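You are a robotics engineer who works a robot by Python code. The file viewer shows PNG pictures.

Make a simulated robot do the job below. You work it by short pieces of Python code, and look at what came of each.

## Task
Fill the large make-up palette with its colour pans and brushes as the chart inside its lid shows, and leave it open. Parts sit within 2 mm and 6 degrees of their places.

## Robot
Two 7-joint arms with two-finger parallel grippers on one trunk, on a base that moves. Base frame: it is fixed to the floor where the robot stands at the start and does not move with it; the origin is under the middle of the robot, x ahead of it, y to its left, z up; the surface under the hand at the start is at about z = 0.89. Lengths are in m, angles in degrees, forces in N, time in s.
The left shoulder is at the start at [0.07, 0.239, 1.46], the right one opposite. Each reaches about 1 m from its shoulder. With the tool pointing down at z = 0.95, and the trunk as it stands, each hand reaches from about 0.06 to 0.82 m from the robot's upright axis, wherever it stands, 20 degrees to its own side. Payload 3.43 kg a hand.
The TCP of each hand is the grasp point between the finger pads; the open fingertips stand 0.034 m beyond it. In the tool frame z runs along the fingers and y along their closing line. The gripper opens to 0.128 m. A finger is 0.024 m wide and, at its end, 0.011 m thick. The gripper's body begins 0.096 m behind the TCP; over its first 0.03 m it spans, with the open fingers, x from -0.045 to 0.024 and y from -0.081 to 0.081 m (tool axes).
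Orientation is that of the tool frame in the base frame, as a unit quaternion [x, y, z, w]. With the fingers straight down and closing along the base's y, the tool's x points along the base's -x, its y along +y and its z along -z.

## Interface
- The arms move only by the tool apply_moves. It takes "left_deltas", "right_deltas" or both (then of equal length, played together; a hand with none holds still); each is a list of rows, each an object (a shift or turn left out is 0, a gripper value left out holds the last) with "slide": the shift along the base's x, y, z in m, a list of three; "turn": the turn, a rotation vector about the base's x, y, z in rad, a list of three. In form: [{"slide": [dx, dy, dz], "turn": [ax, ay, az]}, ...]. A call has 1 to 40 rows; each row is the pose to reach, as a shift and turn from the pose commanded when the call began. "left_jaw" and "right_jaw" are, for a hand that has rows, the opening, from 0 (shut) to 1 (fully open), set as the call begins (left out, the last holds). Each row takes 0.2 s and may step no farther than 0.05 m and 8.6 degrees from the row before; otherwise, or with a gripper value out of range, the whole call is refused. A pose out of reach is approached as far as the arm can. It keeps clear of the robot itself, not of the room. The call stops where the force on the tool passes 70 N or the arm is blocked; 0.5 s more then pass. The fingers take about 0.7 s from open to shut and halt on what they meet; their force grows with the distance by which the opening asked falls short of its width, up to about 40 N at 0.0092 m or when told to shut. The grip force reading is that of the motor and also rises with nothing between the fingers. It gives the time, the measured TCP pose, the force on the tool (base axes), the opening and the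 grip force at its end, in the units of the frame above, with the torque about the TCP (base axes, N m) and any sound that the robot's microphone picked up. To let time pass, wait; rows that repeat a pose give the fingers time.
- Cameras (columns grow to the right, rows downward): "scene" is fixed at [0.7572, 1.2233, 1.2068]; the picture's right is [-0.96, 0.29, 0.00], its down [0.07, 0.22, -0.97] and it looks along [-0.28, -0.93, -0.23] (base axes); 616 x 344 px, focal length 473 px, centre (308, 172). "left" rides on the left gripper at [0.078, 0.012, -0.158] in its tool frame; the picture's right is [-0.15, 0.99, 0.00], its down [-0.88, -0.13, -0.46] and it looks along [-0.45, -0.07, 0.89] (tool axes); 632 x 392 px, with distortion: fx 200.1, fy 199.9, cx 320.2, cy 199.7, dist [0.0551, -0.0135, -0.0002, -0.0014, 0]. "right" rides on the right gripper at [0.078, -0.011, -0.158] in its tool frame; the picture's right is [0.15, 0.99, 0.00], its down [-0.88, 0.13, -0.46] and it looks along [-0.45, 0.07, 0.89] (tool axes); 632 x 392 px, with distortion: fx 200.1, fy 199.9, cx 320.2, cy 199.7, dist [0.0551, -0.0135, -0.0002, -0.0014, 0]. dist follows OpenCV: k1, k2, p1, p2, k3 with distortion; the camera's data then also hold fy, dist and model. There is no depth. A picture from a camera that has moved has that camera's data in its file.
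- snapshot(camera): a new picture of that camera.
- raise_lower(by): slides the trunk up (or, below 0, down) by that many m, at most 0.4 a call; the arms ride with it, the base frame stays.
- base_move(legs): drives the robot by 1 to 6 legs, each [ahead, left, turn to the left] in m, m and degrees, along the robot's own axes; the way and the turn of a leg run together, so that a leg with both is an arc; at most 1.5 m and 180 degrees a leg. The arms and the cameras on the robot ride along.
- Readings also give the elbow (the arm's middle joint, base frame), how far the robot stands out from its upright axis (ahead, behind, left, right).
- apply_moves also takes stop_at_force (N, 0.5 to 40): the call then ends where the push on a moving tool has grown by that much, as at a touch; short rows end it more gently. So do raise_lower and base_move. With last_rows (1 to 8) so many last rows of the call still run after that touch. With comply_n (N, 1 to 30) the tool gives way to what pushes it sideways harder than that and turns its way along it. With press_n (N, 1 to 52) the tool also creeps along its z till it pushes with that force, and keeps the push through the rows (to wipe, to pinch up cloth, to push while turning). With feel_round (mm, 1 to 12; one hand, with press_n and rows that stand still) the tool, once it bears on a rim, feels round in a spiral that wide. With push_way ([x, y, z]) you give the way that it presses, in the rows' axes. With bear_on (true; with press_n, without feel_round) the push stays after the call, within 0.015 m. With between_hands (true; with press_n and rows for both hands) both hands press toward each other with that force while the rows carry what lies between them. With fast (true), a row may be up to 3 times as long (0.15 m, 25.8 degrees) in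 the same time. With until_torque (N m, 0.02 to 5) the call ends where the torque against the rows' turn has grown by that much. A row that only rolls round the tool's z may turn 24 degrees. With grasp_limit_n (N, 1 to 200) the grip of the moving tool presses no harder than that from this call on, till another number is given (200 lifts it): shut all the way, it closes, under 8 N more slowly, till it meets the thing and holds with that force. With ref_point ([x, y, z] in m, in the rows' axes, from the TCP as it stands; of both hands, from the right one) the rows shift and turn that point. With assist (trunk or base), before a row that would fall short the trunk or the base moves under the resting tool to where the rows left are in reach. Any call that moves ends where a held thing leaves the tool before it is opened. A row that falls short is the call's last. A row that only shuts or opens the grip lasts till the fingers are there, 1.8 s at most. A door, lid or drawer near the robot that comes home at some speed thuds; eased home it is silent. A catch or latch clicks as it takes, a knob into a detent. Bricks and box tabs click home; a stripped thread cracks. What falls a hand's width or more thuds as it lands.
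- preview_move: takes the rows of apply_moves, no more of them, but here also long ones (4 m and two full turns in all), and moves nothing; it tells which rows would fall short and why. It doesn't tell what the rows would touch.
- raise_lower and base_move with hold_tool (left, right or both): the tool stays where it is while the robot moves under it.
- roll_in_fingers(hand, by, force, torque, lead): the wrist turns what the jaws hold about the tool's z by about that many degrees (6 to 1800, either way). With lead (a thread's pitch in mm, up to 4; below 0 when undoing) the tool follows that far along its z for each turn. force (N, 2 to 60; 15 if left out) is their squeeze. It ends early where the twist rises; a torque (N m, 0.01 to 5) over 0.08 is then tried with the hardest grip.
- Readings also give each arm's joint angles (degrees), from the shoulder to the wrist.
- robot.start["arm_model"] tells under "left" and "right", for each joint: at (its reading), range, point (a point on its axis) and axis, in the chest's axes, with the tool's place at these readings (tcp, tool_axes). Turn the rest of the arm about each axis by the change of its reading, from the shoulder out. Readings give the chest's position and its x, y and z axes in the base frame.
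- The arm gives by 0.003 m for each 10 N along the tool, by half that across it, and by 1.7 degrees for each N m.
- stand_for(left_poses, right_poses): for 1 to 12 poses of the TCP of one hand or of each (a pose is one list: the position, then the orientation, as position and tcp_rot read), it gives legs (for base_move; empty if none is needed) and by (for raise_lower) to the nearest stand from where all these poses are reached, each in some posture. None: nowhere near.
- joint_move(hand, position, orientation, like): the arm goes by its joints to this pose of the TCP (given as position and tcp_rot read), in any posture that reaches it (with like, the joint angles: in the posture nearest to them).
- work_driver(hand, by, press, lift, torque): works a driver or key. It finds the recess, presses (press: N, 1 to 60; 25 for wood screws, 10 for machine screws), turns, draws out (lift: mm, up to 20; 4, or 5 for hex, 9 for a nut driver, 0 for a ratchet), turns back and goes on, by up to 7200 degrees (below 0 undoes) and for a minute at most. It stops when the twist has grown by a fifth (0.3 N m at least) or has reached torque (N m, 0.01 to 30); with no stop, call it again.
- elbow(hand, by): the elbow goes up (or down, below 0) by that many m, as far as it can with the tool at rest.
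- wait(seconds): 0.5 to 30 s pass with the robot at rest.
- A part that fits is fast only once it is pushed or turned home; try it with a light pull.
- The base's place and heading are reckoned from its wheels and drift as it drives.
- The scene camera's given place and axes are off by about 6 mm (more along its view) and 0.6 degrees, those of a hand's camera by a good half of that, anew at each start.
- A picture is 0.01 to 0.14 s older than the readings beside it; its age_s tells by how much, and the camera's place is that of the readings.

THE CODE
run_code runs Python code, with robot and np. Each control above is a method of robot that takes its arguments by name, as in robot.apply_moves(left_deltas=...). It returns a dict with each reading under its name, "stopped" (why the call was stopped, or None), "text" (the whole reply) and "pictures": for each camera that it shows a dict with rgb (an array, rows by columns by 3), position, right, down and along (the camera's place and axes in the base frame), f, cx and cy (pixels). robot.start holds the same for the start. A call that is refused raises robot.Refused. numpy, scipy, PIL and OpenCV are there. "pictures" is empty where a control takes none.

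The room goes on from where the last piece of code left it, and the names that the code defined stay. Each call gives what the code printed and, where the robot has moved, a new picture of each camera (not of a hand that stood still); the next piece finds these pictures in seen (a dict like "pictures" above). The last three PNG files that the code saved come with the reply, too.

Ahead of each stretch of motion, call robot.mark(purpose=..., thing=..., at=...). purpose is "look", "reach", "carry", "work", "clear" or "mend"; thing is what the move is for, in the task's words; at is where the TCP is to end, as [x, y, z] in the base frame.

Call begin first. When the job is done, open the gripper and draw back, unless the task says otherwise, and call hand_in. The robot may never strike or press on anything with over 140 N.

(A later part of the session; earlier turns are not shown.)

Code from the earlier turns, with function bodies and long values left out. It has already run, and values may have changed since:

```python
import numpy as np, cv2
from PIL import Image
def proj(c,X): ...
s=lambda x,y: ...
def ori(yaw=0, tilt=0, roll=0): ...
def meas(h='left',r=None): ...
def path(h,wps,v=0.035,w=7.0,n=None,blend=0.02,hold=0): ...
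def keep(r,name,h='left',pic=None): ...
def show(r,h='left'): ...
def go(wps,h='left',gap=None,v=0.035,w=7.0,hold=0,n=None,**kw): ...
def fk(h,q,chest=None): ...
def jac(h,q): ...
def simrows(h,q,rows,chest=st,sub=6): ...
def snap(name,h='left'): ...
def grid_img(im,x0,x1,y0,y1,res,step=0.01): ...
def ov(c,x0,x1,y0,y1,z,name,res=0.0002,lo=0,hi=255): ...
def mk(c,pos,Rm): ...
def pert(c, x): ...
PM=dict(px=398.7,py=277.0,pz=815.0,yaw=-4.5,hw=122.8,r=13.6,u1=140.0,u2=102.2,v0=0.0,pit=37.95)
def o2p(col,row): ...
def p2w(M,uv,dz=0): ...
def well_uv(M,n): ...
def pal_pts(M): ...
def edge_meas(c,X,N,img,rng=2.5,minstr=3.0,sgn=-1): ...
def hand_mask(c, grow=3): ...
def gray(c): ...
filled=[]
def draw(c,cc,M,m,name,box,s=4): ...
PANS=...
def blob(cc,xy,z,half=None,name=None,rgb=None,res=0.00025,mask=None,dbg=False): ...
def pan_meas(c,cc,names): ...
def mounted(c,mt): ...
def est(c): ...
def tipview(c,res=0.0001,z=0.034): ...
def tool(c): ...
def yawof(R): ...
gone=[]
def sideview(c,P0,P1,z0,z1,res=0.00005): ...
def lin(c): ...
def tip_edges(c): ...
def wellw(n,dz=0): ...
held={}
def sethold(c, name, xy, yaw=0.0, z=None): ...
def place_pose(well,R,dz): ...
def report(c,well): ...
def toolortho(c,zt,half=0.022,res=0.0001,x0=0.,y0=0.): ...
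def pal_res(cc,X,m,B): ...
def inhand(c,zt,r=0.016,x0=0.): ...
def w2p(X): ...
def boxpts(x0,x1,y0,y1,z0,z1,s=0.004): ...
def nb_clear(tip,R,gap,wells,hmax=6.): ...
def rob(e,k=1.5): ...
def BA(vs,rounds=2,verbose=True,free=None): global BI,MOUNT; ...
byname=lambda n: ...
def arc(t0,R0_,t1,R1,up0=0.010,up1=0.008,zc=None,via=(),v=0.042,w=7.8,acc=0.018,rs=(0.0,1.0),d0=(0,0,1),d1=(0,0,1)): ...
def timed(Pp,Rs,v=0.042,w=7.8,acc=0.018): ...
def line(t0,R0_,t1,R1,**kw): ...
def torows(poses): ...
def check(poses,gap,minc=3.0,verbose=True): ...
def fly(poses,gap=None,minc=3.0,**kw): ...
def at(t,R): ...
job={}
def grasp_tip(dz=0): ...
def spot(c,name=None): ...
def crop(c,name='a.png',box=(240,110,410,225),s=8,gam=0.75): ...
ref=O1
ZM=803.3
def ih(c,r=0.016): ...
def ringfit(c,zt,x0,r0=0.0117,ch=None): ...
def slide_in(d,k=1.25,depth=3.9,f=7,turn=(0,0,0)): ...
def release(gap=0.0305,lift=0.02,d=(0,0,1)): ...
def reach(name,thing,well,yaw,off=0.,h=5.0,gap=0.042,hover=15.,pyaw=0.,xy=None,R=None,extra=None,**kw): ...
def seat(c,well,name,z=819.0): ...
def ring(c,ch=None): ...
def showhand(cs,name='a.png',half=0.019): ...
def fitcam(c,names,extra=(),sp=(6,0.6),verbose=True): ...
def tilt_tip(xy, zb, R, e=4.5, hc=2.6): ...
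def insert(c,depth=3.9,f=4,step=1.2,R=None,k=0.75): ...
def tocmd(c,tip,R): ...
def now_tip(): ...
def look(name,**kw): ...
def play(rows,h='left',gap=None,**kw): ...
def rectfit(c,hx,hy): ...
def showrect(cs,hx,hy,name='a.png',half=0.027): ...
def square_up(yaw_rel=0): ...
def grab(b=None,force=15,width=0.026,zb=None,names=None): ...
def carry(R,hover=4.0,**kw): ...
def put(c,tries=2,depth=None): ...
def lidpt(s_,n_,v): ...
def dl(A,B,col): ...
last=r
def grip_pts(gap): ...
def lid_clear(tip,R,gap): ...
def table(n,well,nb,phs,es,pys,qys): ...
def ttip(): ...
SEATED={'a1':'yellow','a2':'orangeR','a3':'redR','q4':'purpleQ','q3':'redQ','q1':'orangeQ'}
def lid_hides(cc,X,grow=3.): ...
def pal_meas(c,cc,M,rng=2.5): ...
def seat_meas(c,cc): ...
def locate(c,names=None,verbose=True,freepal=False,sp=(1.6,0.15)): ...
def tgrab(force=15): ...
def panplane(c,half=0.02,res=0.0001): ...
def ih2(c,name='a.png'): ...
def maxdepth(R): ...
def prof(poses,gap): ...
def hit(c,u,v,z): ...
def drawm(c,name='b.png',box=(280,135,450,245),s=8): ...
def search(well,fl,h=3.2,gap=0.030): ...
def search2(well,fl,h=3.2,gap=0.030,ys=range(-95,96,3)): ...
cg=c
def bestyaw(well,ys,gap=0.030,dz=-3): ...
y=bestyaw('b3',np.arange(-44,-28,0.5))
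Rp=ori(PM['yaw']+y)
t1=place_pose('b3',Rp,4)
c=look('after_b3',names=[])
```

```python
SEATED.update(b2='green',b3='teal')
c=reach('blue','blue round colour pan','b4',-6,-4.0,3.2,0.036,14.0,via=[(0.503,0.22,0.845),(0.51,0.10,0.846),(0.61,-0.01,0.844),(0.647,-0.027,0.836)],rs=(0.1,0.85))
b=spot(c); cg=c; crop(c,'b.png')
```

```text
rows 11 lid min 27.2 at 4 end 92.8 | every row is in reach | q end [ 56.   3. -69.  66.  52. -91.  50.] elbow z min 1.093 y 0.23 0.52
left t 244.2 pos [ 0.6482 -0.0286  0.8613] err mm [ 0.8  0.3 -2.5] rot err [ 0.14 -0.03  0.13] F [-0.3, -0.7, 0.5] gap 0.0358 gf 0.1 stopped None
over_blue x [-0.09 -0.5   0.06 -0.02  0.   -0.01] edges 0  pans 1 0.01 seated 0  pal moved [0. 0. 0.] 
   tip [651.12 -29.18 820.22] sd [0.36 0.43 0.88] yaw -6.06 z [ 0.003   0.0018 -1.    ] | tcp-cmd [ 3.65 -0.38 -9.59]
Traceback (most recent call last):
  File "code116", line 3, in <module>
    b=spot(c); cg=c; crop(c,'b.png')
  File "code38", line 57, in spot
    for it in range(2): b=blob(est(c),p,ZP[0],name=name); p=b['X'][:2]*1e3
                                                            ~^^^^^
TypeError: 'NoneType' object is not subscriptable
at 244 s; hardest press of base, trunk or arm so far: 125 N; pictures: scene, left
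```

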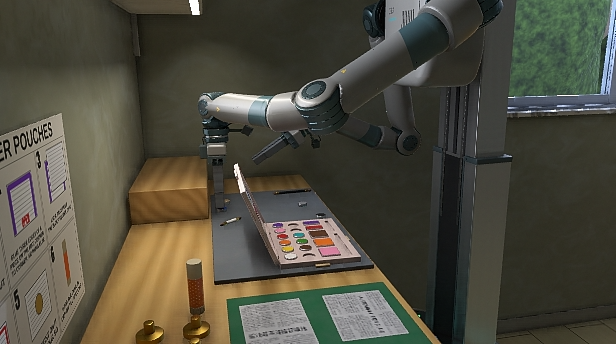

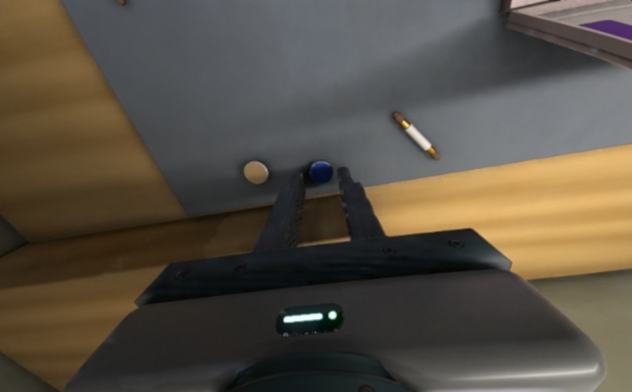

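```python
cg=c
def ringov(c,xy,z,name='a.png',half=22,r=13,gam=0.5):
    res=0.00005; xs=np.arange(half,-half,-res*1e3); X,Y=np.meshgrid(xs,xs,indexing='ij')
    uv=proj(est(c),np.c_[X.ravel()+xy[0],Y.ravel()+xy[1],np.full(X.size,z)]*1e-3).astype(np.float32)
    im=cv2.remap(c['rgb'],uv[:,0].reshape(X.shape),uv[:,1].reshape(X.shape),cv2.INTER_CUBIC); gi=(255*(im/255.)**gam).astype(np.uint8); n=gi.shape[0]//2
    for rr in(r,r-1.5): cv2.circle(gi,(n,n),int(rr*20),(0,255,0),1)
    for k in range(-20,21): cv2.line(gi,(0,n+20*k),(8 if k%5 else 20,n+20*k),(255,255,0),1); cv2.line(gi,(n+20*k,0),(n+20*k,8 if k%5 else 20),(255,255,0),1)
    Image.fromarray(gi).save(name)
ringov(c,PANS['blue'],812.3)
```

```text
at 244 s; hardest press of base, trunk or arm so far: 125 N; pictures: a.png
```

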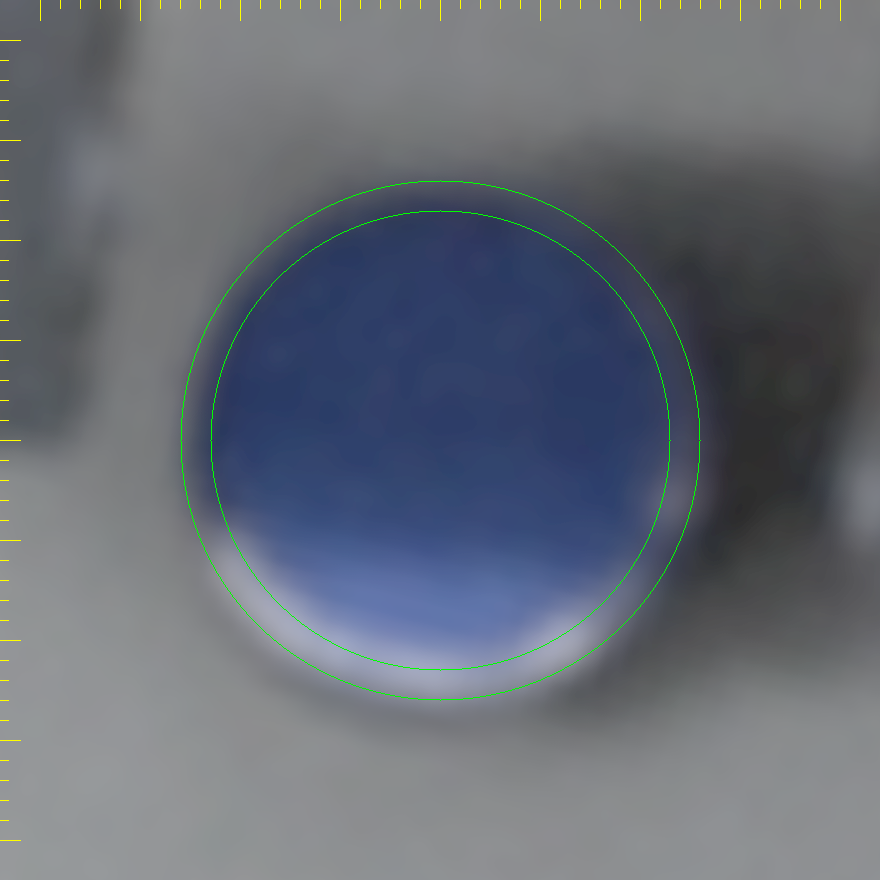

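```python
def grab2(force=16,width=0.0255,bias=-0.4,hmax=4.2):
    z0=tool(ref)[0][2]; p0=last['left_position'][2]
    t0,R0_=now_tip(); fly(line(t0,R0_,grasp_tip(bias),job['R'],acc=0.012))
    h=(z0+last['left_position'][2]-p0)*1e3-ZM; print('h by readings',round(h,2))
    dz=-(h-job['h'])*1e-3 if h>hmax else 0
    if dz: play([{'slide':[0,0,dz]}])
    r=play([{'slide':[0,0,0]}],gap=0,grasp_limit_n=force)
    if job['name'] not in gone: gone.append(job['name'])
    c=look('grip_'+job['name'],names=None)
    sethold(c,job['name'],job['xy'],job['pyaw']); held['o'][1]=-0.0002
    assert abs(r['left_finger_gap']-width)<0.002,'gap'
    return c
g=grab2(); square_up(); print(ih(g)); _=ih2(g)
```

```text
rows 3 lid min 92.8 at 2 end 92.8 | every row is in reach | q end [ 56.   4. -70.  65.  52. -89.  49.] elbow z min 1.109 y 0.23 0.23
left t 245.2 pos [ 0.6464 -0.0288  0.8476] err mm [ 0.  -1.1 -2.1] rot err [0.17 0.05 0.12] F [0.3, 0.0, 0.0] gap 0.0358 gf 0.0 stopped None
h by readings 3.22
left t 246.3 pos [ 0.6466 -0.0284  0.8477] err mm [ 0.2 -0.7 -2. ] rot err [ 0.15 -0.3   0.  ] F [-0.4, -0.5, -0.3] gap 0.0252 gf 14.5 stopped None
grip_blue x [ 0.23 -0.13  0.04 -0.01 -0.01  0.  ] edges 0  pans 1 0.0 seated 0   
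   tip [649.22 -28.41 807.41] sd [0.37 0.45 0.87] yaw -6.09 z [ 0.008   0.0009 -1.    ] | tcp-cmd [ 2.56 -0.69 -8.28]
held [3.25 0.35 4.09]
[ 1.9473 -0.2021 11.971 ]
in hand shift -1.3 -0.0 radii 11.03 13.12
at 246 s; hardest press of base, trunk or arm so far: 125 N; pictures: scene, left, a.png
```

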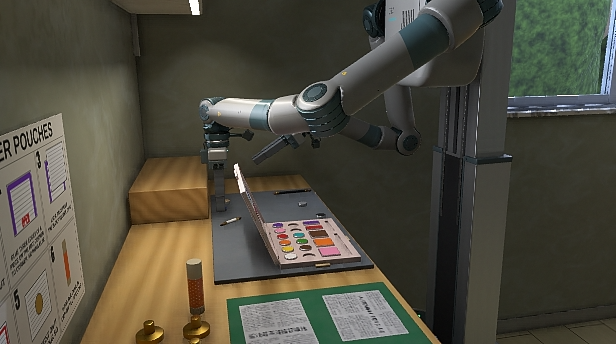

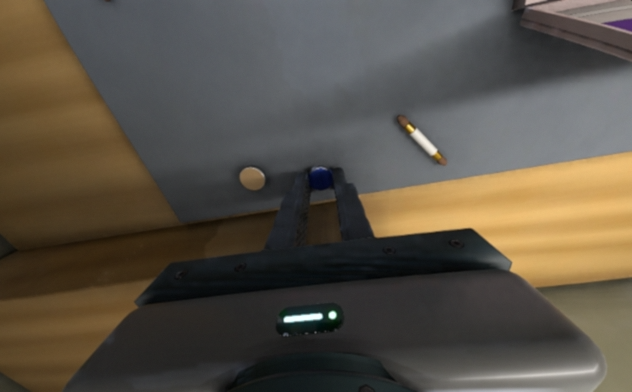

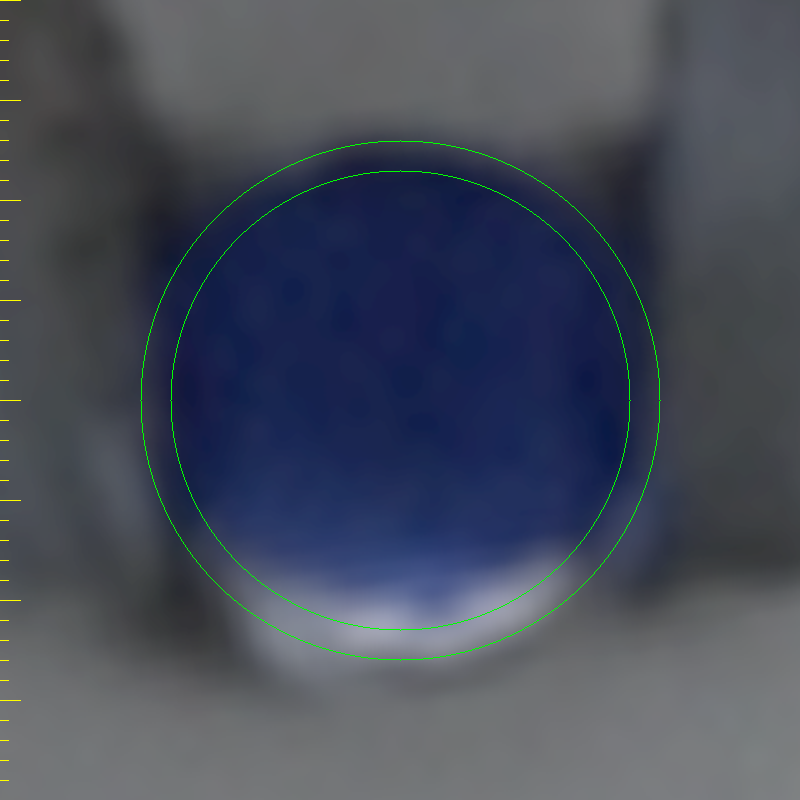

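```python
held['o'][0]=0.0033; held['o'][2]=0.0036
y=bestyaw('b4',np.arange(-44,-28,0.5)); Rp=ori(PM['yaw']+y); t1=place_pose('b4',Rp,4)
c=carry(Rp,hover=4.0,via=[(0.645,-0.026,0.838),(0.54,0.05,0.844),(0.498,0.14,0.844),(t1[0],t1[1]-0.004,0.842)],rs=(0.15,1)); dx,dy,ex,ey=ih2(c); print(ih(c)); drawm(c,box=(235,115,405,225))
```

```text
[(1.57, -36.5), (1.65, -38.0), (1.76, -37.0), (1.85, -37.5)]
rows 11 lid min 34.9 at 10 end 34.9 | every row is in reach | q end [ 48.  43. -73. 112.  58. -88.  23.] elbow z min 1.092 y 0.24 0.5
left t 249.7 pos [0.4993 0.2103 0.8646] err mm [-0.1 -0.7 -0.1] rot err [-0.04  0.    0.37] F [-0.2, -0.1, -0.3] gap 0.0252 gf 14.3 stopped None
hover_b4 x [ 2.31  1.78  0.2   0.    0.25 -0.13] edges 200 1.36 pans 0  seated 6 0.31  
   tip [501.21 211.35 822.1 ] sd [0.05 0.08 0.19] yaw -41.98 z [-0.0058  0.0011 -1.    ] | tcp-cmd [ 2.    0.3  -8.56]
  part - well mm [-0.79  1.02  3.73] up [ 0.0058 -0.0011  1.    ] yaw-pal -37.19
in hand shift -0.52 -0.26 radii 11.39 11.57
[ 2.7808 -0.4554 11.4728]
at 250 s; hardest press of base, trunk or arm so far: 125 N; pictures: scene, left, a.png, b.png
```

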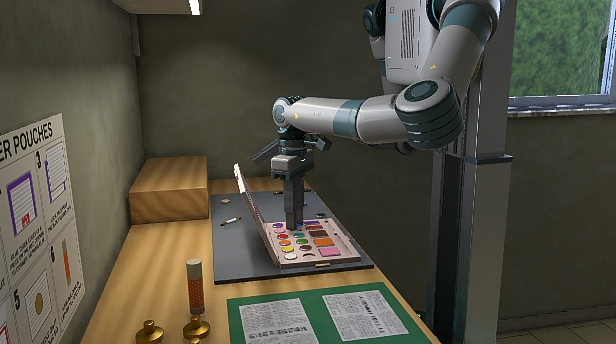

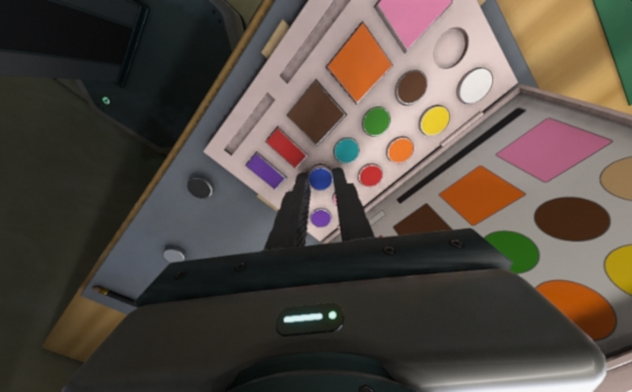

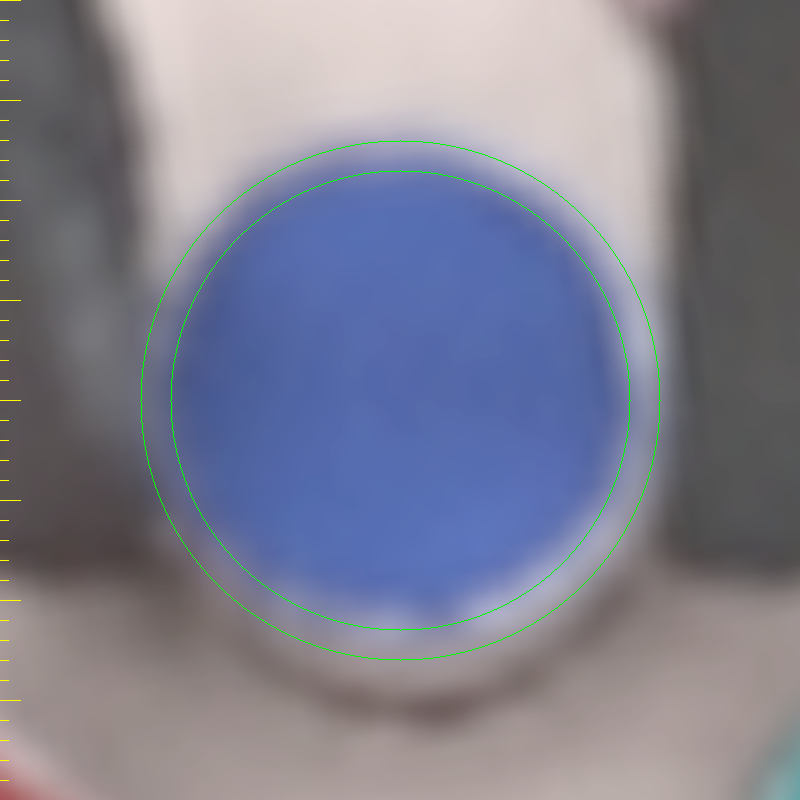

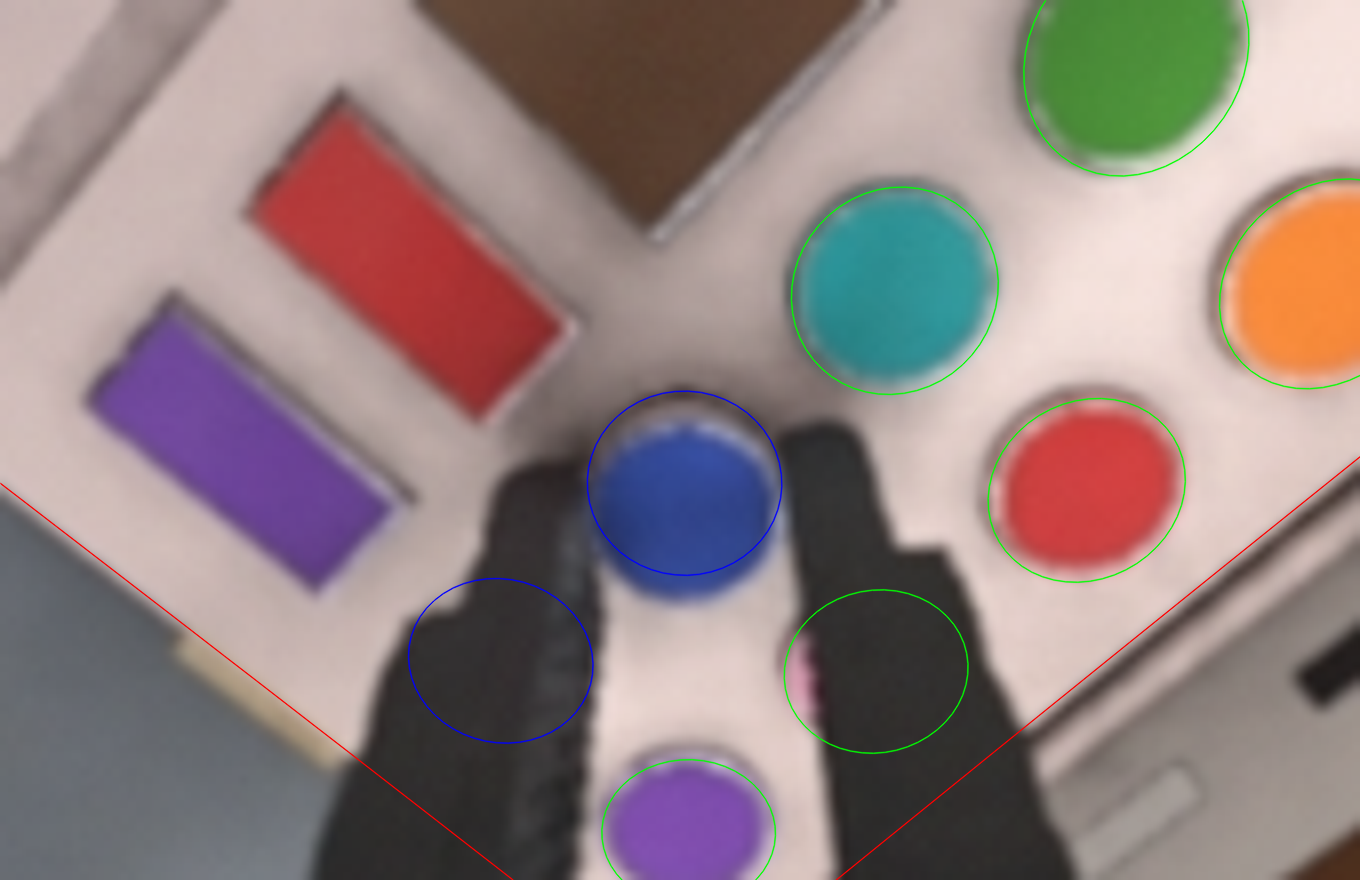

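```python
held['o'][0]=0.0026; held['o'][1]=-0.00025; report(c,'b4'); y=bestyaw('b4',np.arange(-41,-35,0.5)); Rp=job['Rp']=ori(PM['yaw']+y)
c=insert(c,depth=3.0,k=0.9); drawm(c,box=(235,115,405,225))
```

```text
part - well mm [-0.3   0.51  3.73] up [ 0.0058 -0.0011  1.    ] yaw-pal -37.19
[(1.4, -39.5), (1.47, -38.0), (1.62, -39.0), (1.68, -38.5)]
left t 251.1 pos [0.4983 0.2099 0.8589] err mm [-1.1 -0.6  1. ] rot err [-0.18  0.01  0.09] F [-0.7, 0.4, 2.9] gap 0.0252 gf 14.5 stopped None
in_b4 x [ 1.63  2.04 -0.4   0.13  0.31 -0.08] edges 199 1.56 pans 0  seated 6 0.31  
   tip [501.79 211.23 817.06] sd [0.05 0.07 0.18] yaw -43.32 z [-0.0032 -0.0009 -1.    ] | tcp-cmd [ 2.47  0.71 -6.89]
  part - well mm [ 0.33  0.44 -1.32] up [0.0032 0.0009 1.    ] yaw-pal -38.53
at 251 s; hardest press of base, trunk or arm so far: 125 N; pictures: scene, left, b.png
```

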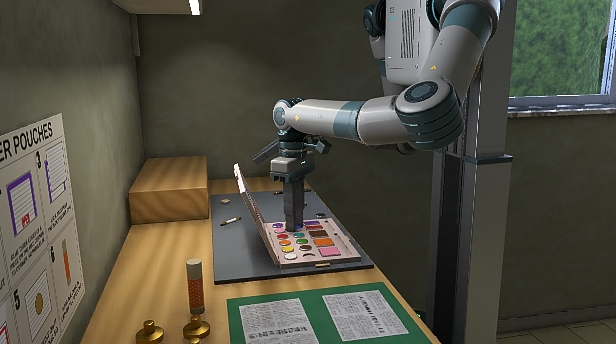

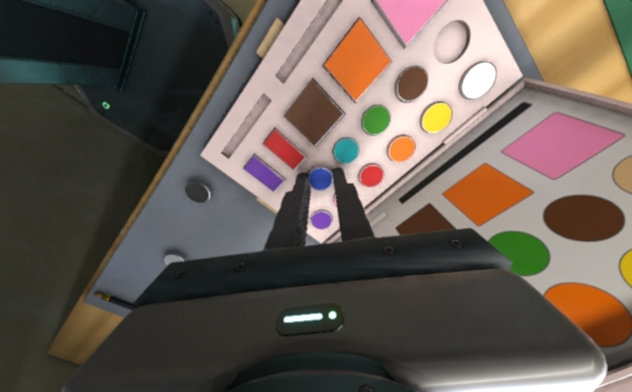

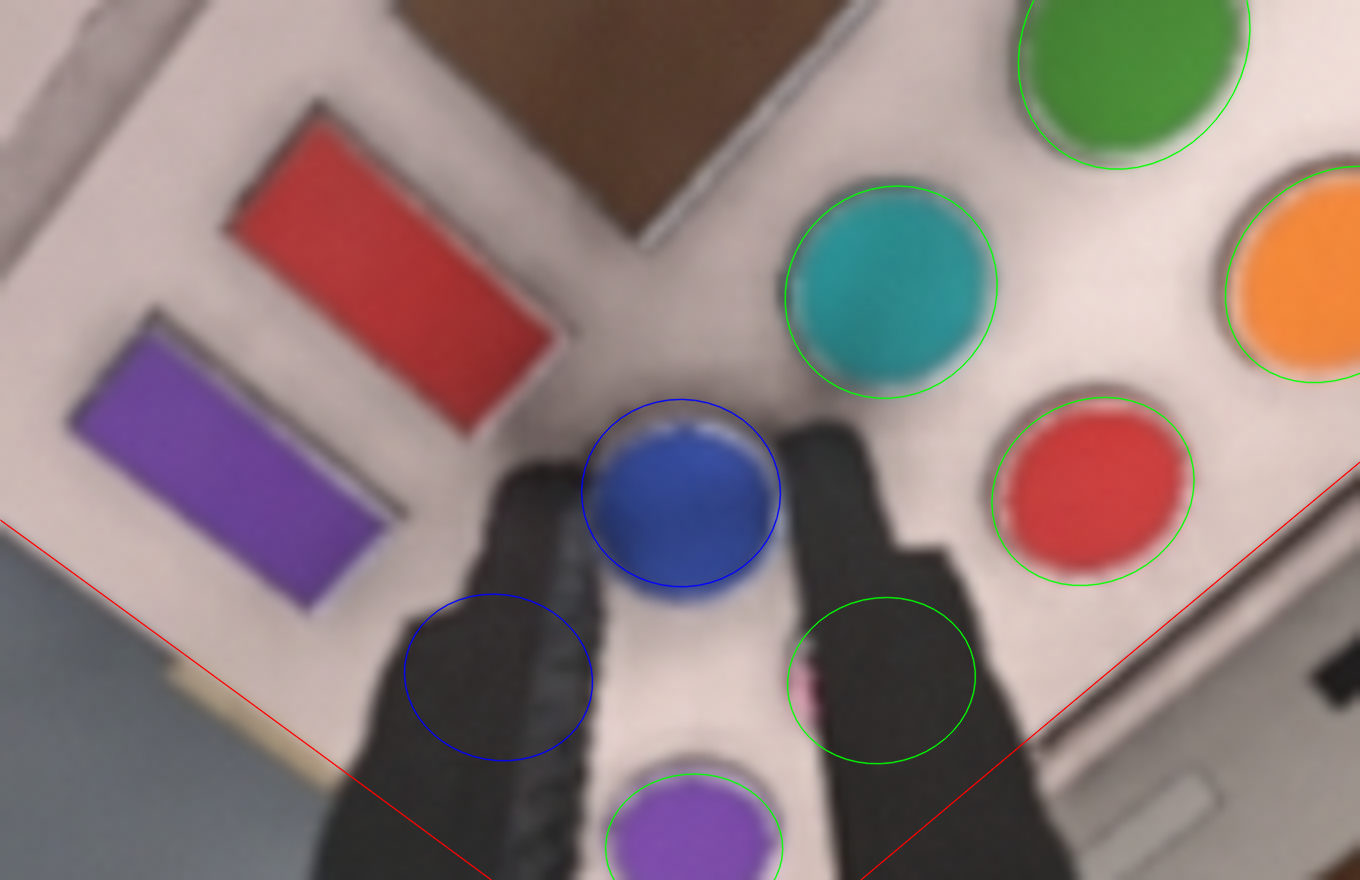

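```python
r=play([{'slide':[-0.0005,-0.00025,0]},{'slide':[-0.0009,-0.0004,-0.0001]},{'slide':[-0.0009,-0.0004,-0.0003]}],stop_at_force=6)
c=look('in_b4',names=[]); job['d']=report(c,'b4'); drawm(c,box=(235,115,405,225))
```

```text
left t 251.9 pos [0.4981 0.2097 0.8578] err mm [-0.4 -0.4  0.2] rot err [-0.18  0.01  0.2 ] F [0.2, -0.1, 0.0] gap 0.0252 gf 14.8 stopped None
in_b4 x [ 2.55  1.1  -0.85  0.03  0.3  -0.07] edges 204 1.61 pans 0  seated 7 0.35  
   tip [501.12 211.11 815.46] sd [0.05 0.07 0.17] yaw -43.33 z [-0.0026 -0.0012 -1.    ] | tcp-cmd [ 2.69  1.01 -8.19]
  part - well mm [-0.33  0.32 -2.92] up [0.0026 0.0012 1.    ] yaw-pal -38.54
at 252 s; hardest press of base, trunk or arm so far: 125 N; pictures: scene, b.png
```

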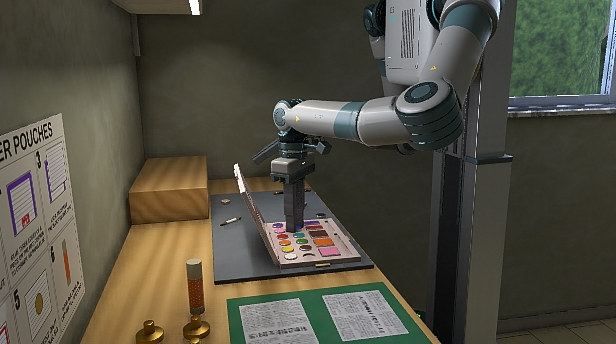

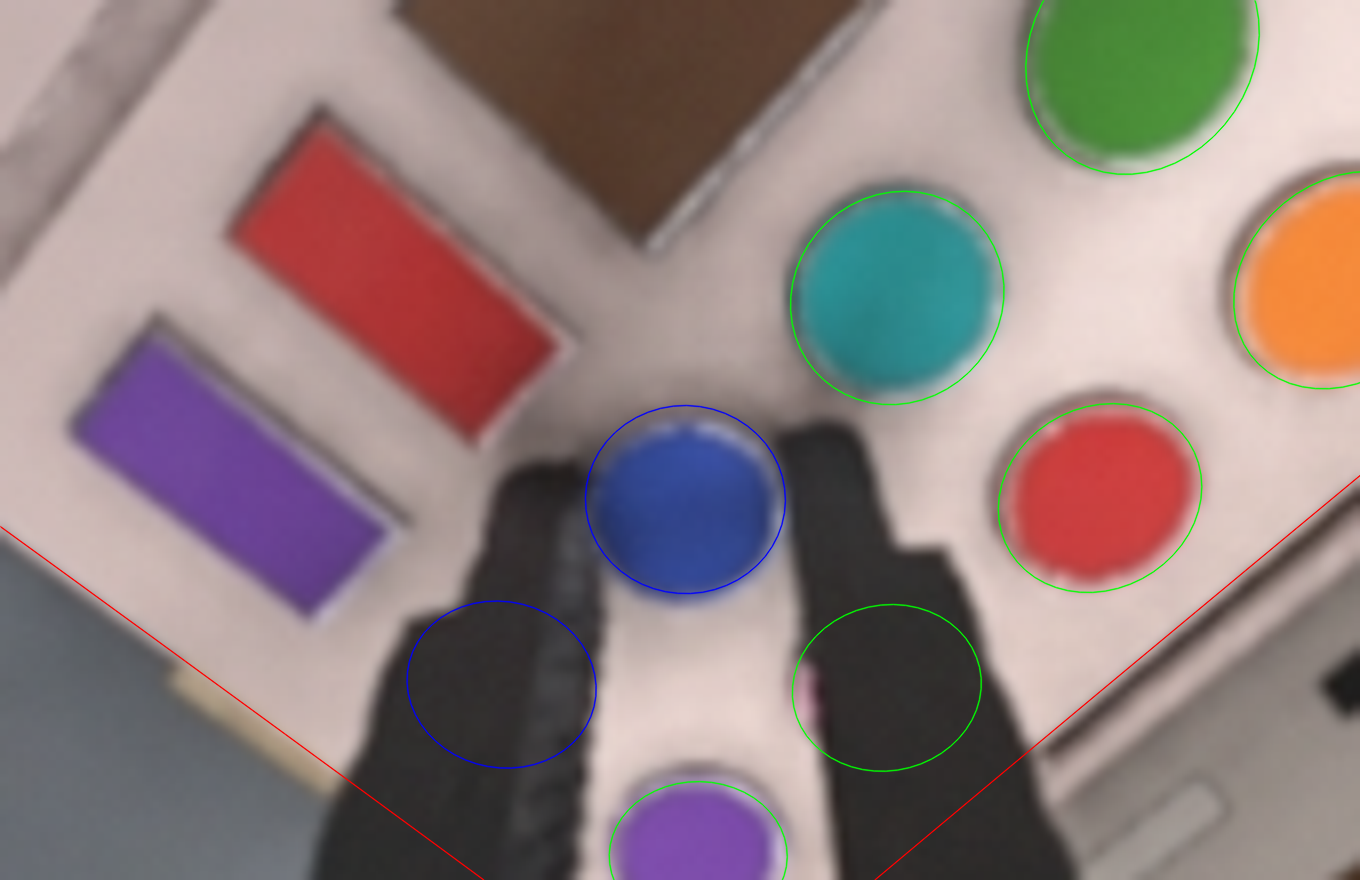

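```python
r=release(gap=0.030,lift=0.018)
c=look('after_b4',names=[]); drawm(c,box=(235,115,405,225)); ringov(c,(405.5,110.5),812.3)
```

```text
left t 253.7 pos [0.4978 0.2108 0.8746] err mm [-0.7  0.7 -1. ] rot err [-0.18  0.01  0.2 ] F [-0.8, -0.7, -1.1] gap 0.0299 gf 0.2 stopped None
after_b4 x [ 1.84  1.49 -0.37  0.02  0.19 -0.12] edges 199 1.38 pans 0  seated 8 0.3  
   tip [500.23 211.25 833.22] sd [0.07 0.09 0.19] yaw -43.31 z [-0.0026 -0.0025 -1.    ] | tcp-cmd [ 1.79  1.19 -8.43]
at 254 s; hardest press of base, trunk or arm so far: 125 N; pictures: scene, left, b.png, a.png
```

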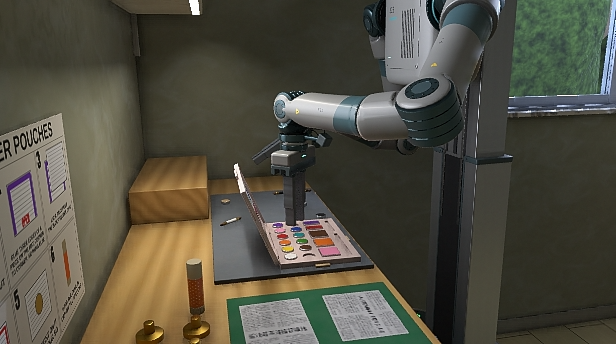

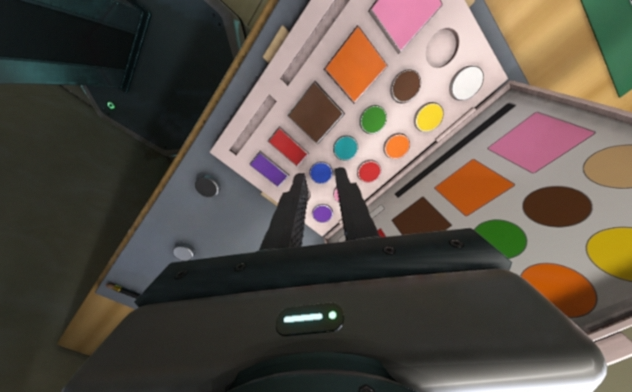

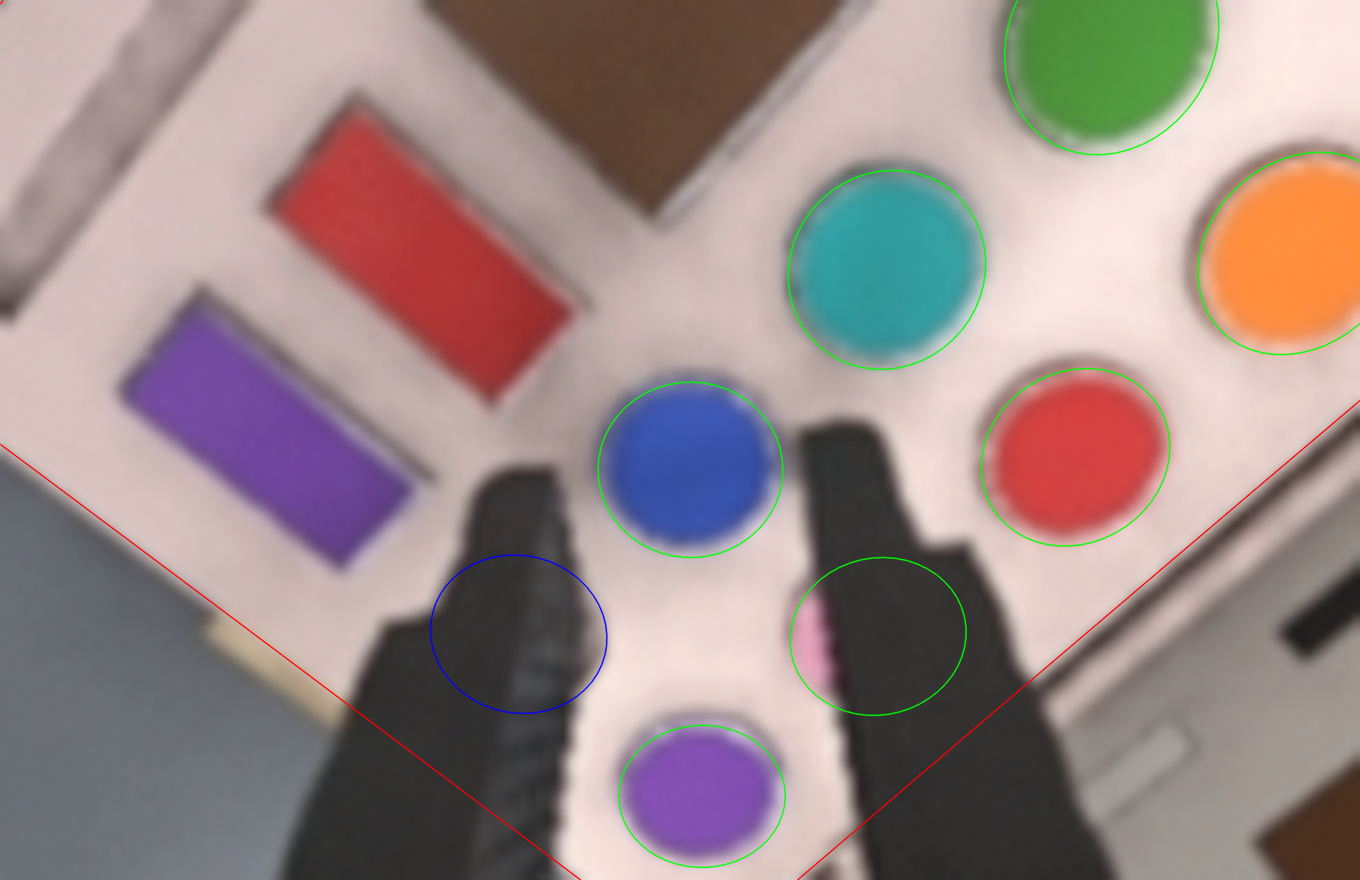

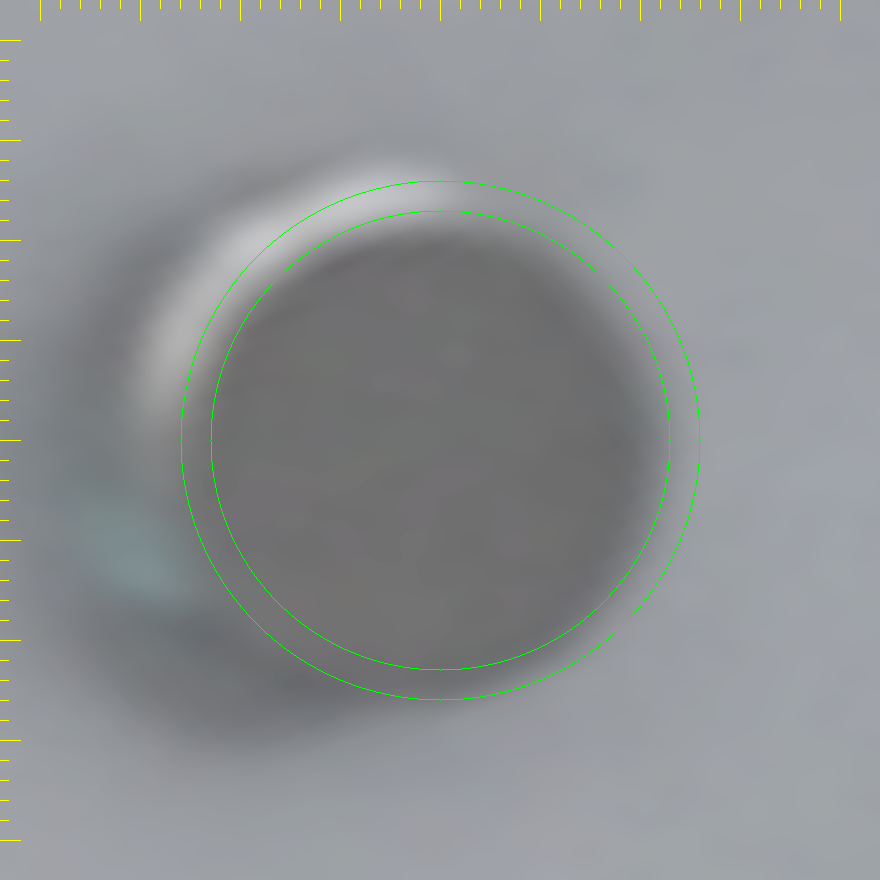

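```python
SEATED.update(b4='blue')
c=reach('black','black round colour pan','b5',-43,-3.6,3.2,0.036,14.0,xy=(404.7,111.3),via=[(0.495,0.205,0.838),(0.43,0.135,0.838),(0.4075,0.109,0.834)])
cg=c; ringov(c,job['xy'],812.3)
```

```text
rows 6 lid min 40.2 at 0 end 122.4 | every row is in reach | q end [ 44.  32. -77. 123.  50. -98.  40.] elbow z min 1.072 y 0.44 0.5
left t 255.3 pos [0.4053 0.1079 0.8626] err mm [-0.2  0.2 -0.3] rot err [-0.09 -0.22  0.3 ] F [-0.7, -0.1, -0.1] gap 0.036 gf 0.0 stopped None
over_black x [ 0.01  1.91  0.32  0.1  -0.14 -0.04] edges 175 1.04 pans 0  seated 9 0.37 pal moved [-0. -0.  0.] 
   tip [408.31 108.81 820.46] sd [0.11 0.07 0.32] yaw -42.86 z [ 0.006  -0.0013 -1.    ] | tcp-cmd [ 2.56  1.2  -8.47]
at 255 s; hardest press of base, trunk or arm so far: 125 N; pictures: scene, left, a.png
```

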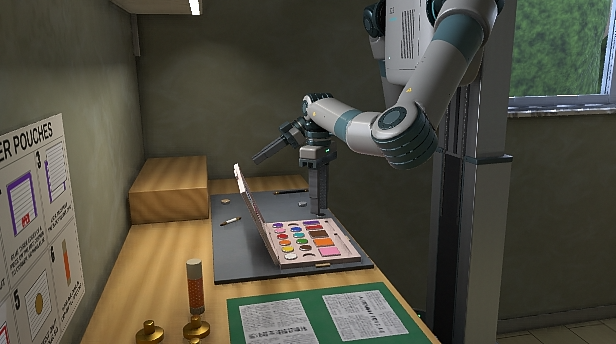

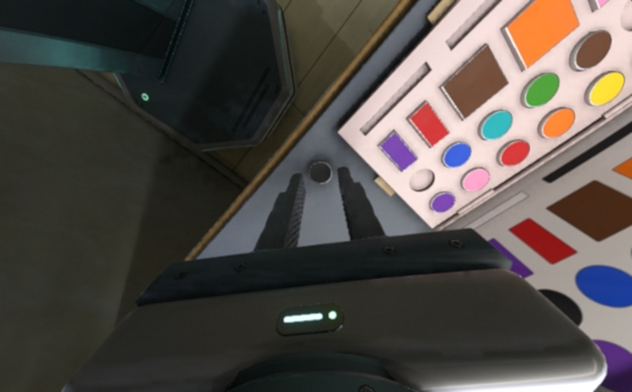

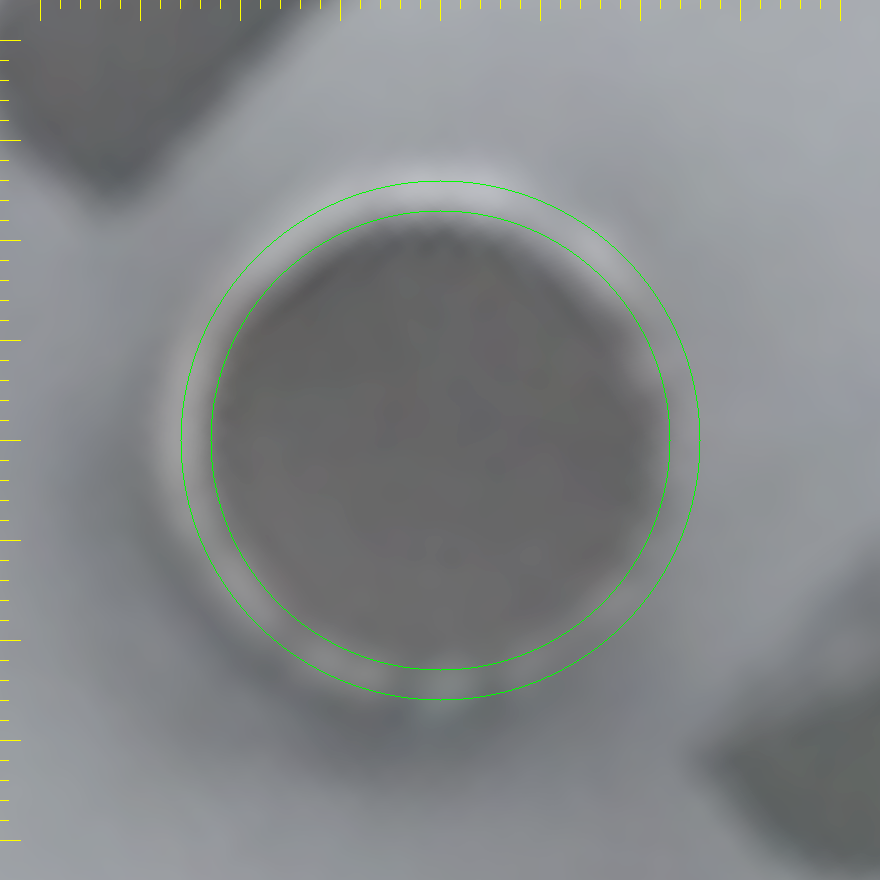

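```python
job['xy']=np.array([404.7,111.6])
g=grab2(bias=0); square_up(); _=ih2(g)
```

```text
rows 3 lid min 90.6 at 2 end 90.6 | every row is in reach | q end [ 43.  32. -79. 121.  49. -96.  40.] elbow z min 1.069 y 0.44 0.44
left t 256.3 pos [0.4042 0.107  0.8489] err mm [-0.6 -0.9 -0.1] rot err [-0.11 -0.28  0.33] F [0.5, 0.4, -0.1] gap 0.036 gf 0.0 stopped None
h by readings 3.46
left t 257.4 pos [0.4041 0.1069 0.8491] err mm [-0.7 -1.   0.1] rot err [-0.28 -0.09  0.33] F [-1.2, 0.3, 2.5] gap 0.0245 gf 14.8 stopped None
grip_black x [-0.19  2.89 -0.47 -0.06 -0.11 -0.  ] edges 165 1.09 pans 0  seated 8 0.44  
   tip [406.84 108.69 807.33] sd [0.12 0.07 0.31] yaw -42.9 z [ 0.0014 -0.0026 -1.    ] | tcp-cmd [ 2.01  0.84 -7.64]
held [3.55 0.68 4.02]
in hand shift -0.85 -0.39 radii 16.73 16.63
at 257 s; hardest press of base, trunk or arm so far: 125 N; pictures: scene, left, a.png
```

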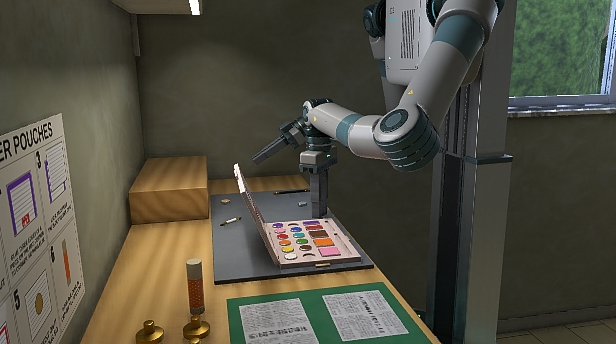

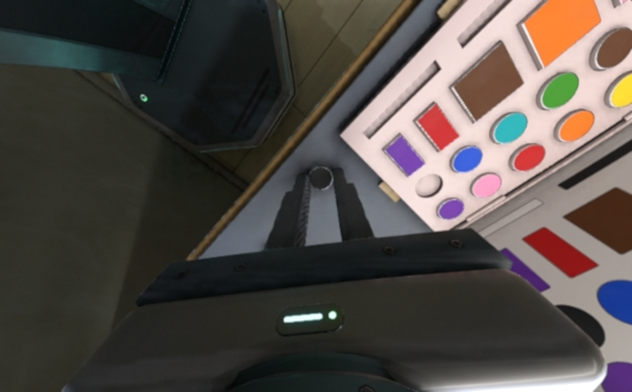

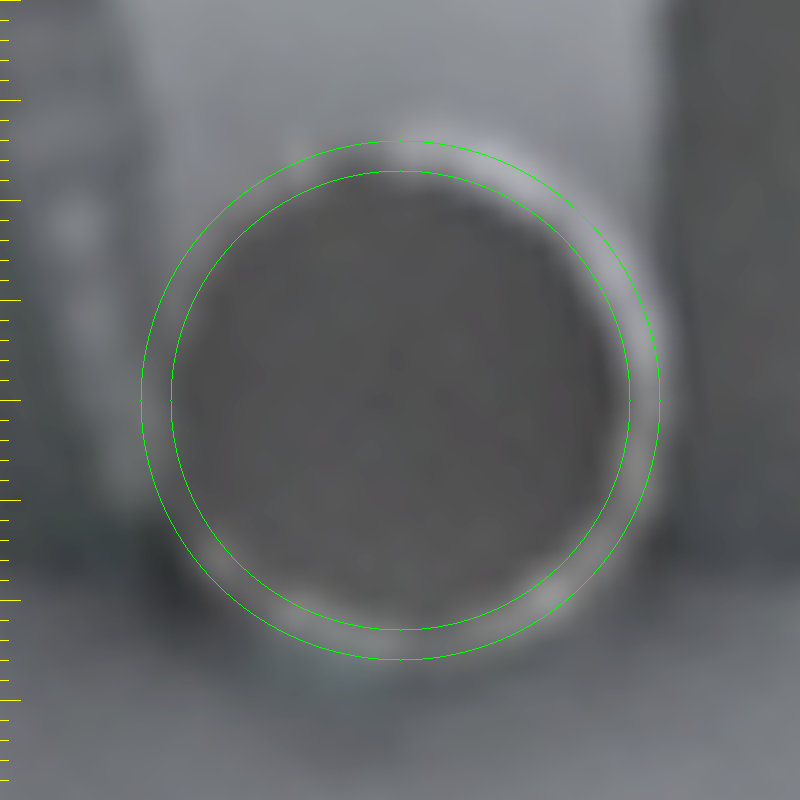

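```python
held['o'][0]=0.0032; held['o'][2]=0.0038
y=bestyaw('b5',np.arange(-44,-28,0.5)); Rp=ori(PM['yaw']+y)
c=carry(Rp,hover=4.0,zc=0.838,up0=0.012); _=ih2(c); drawm(c,box=(235,115,405,225))
```

```text
[(1.55, -38.5), (1.67, -37.0), (1.75, -38.0), (1.87, -37.5)]
rows 6 lid min 35.1 at 5 end 35.1 | every row is in reach | q end [ 49.  37. -74. 111.  56. -91.  26.] elbow z min 1.073 y 0.44 0.48
left t 259.2 pos [0.4963 0.1716 0.8634] err mm [-0.4 -0.1 -0.8] rot err [-0.05 -0.09  0.11] F [-0.1, 0.9, 0.7] gap 0.0245 gf 14.9 stopped None
hover_b5 x [ 1.83  2.08 -0.45  0.12  0.17 -0.09] edges 143 1.08 pans 0  seated 8 0.35  
   tip [499.6  172.27 821.7 ] sd [0.06 0.07 0.23] yaw -42.47 z [-0.0038 -0.0011 -1.    ] | tcp-cmd [ 3.03  0.63 -8.52]
  part - well mm [ 0.88 -0.25  3.12] up [0.0038 0.0011 1.    ] yaw-pal -37.68
in hand shift -0.22 -0.41 radii 17.21 14.52
at 259 s; hardest press of base, trunk or arm so far: 125 N; pictures: scene, left, a.png, b.png
```

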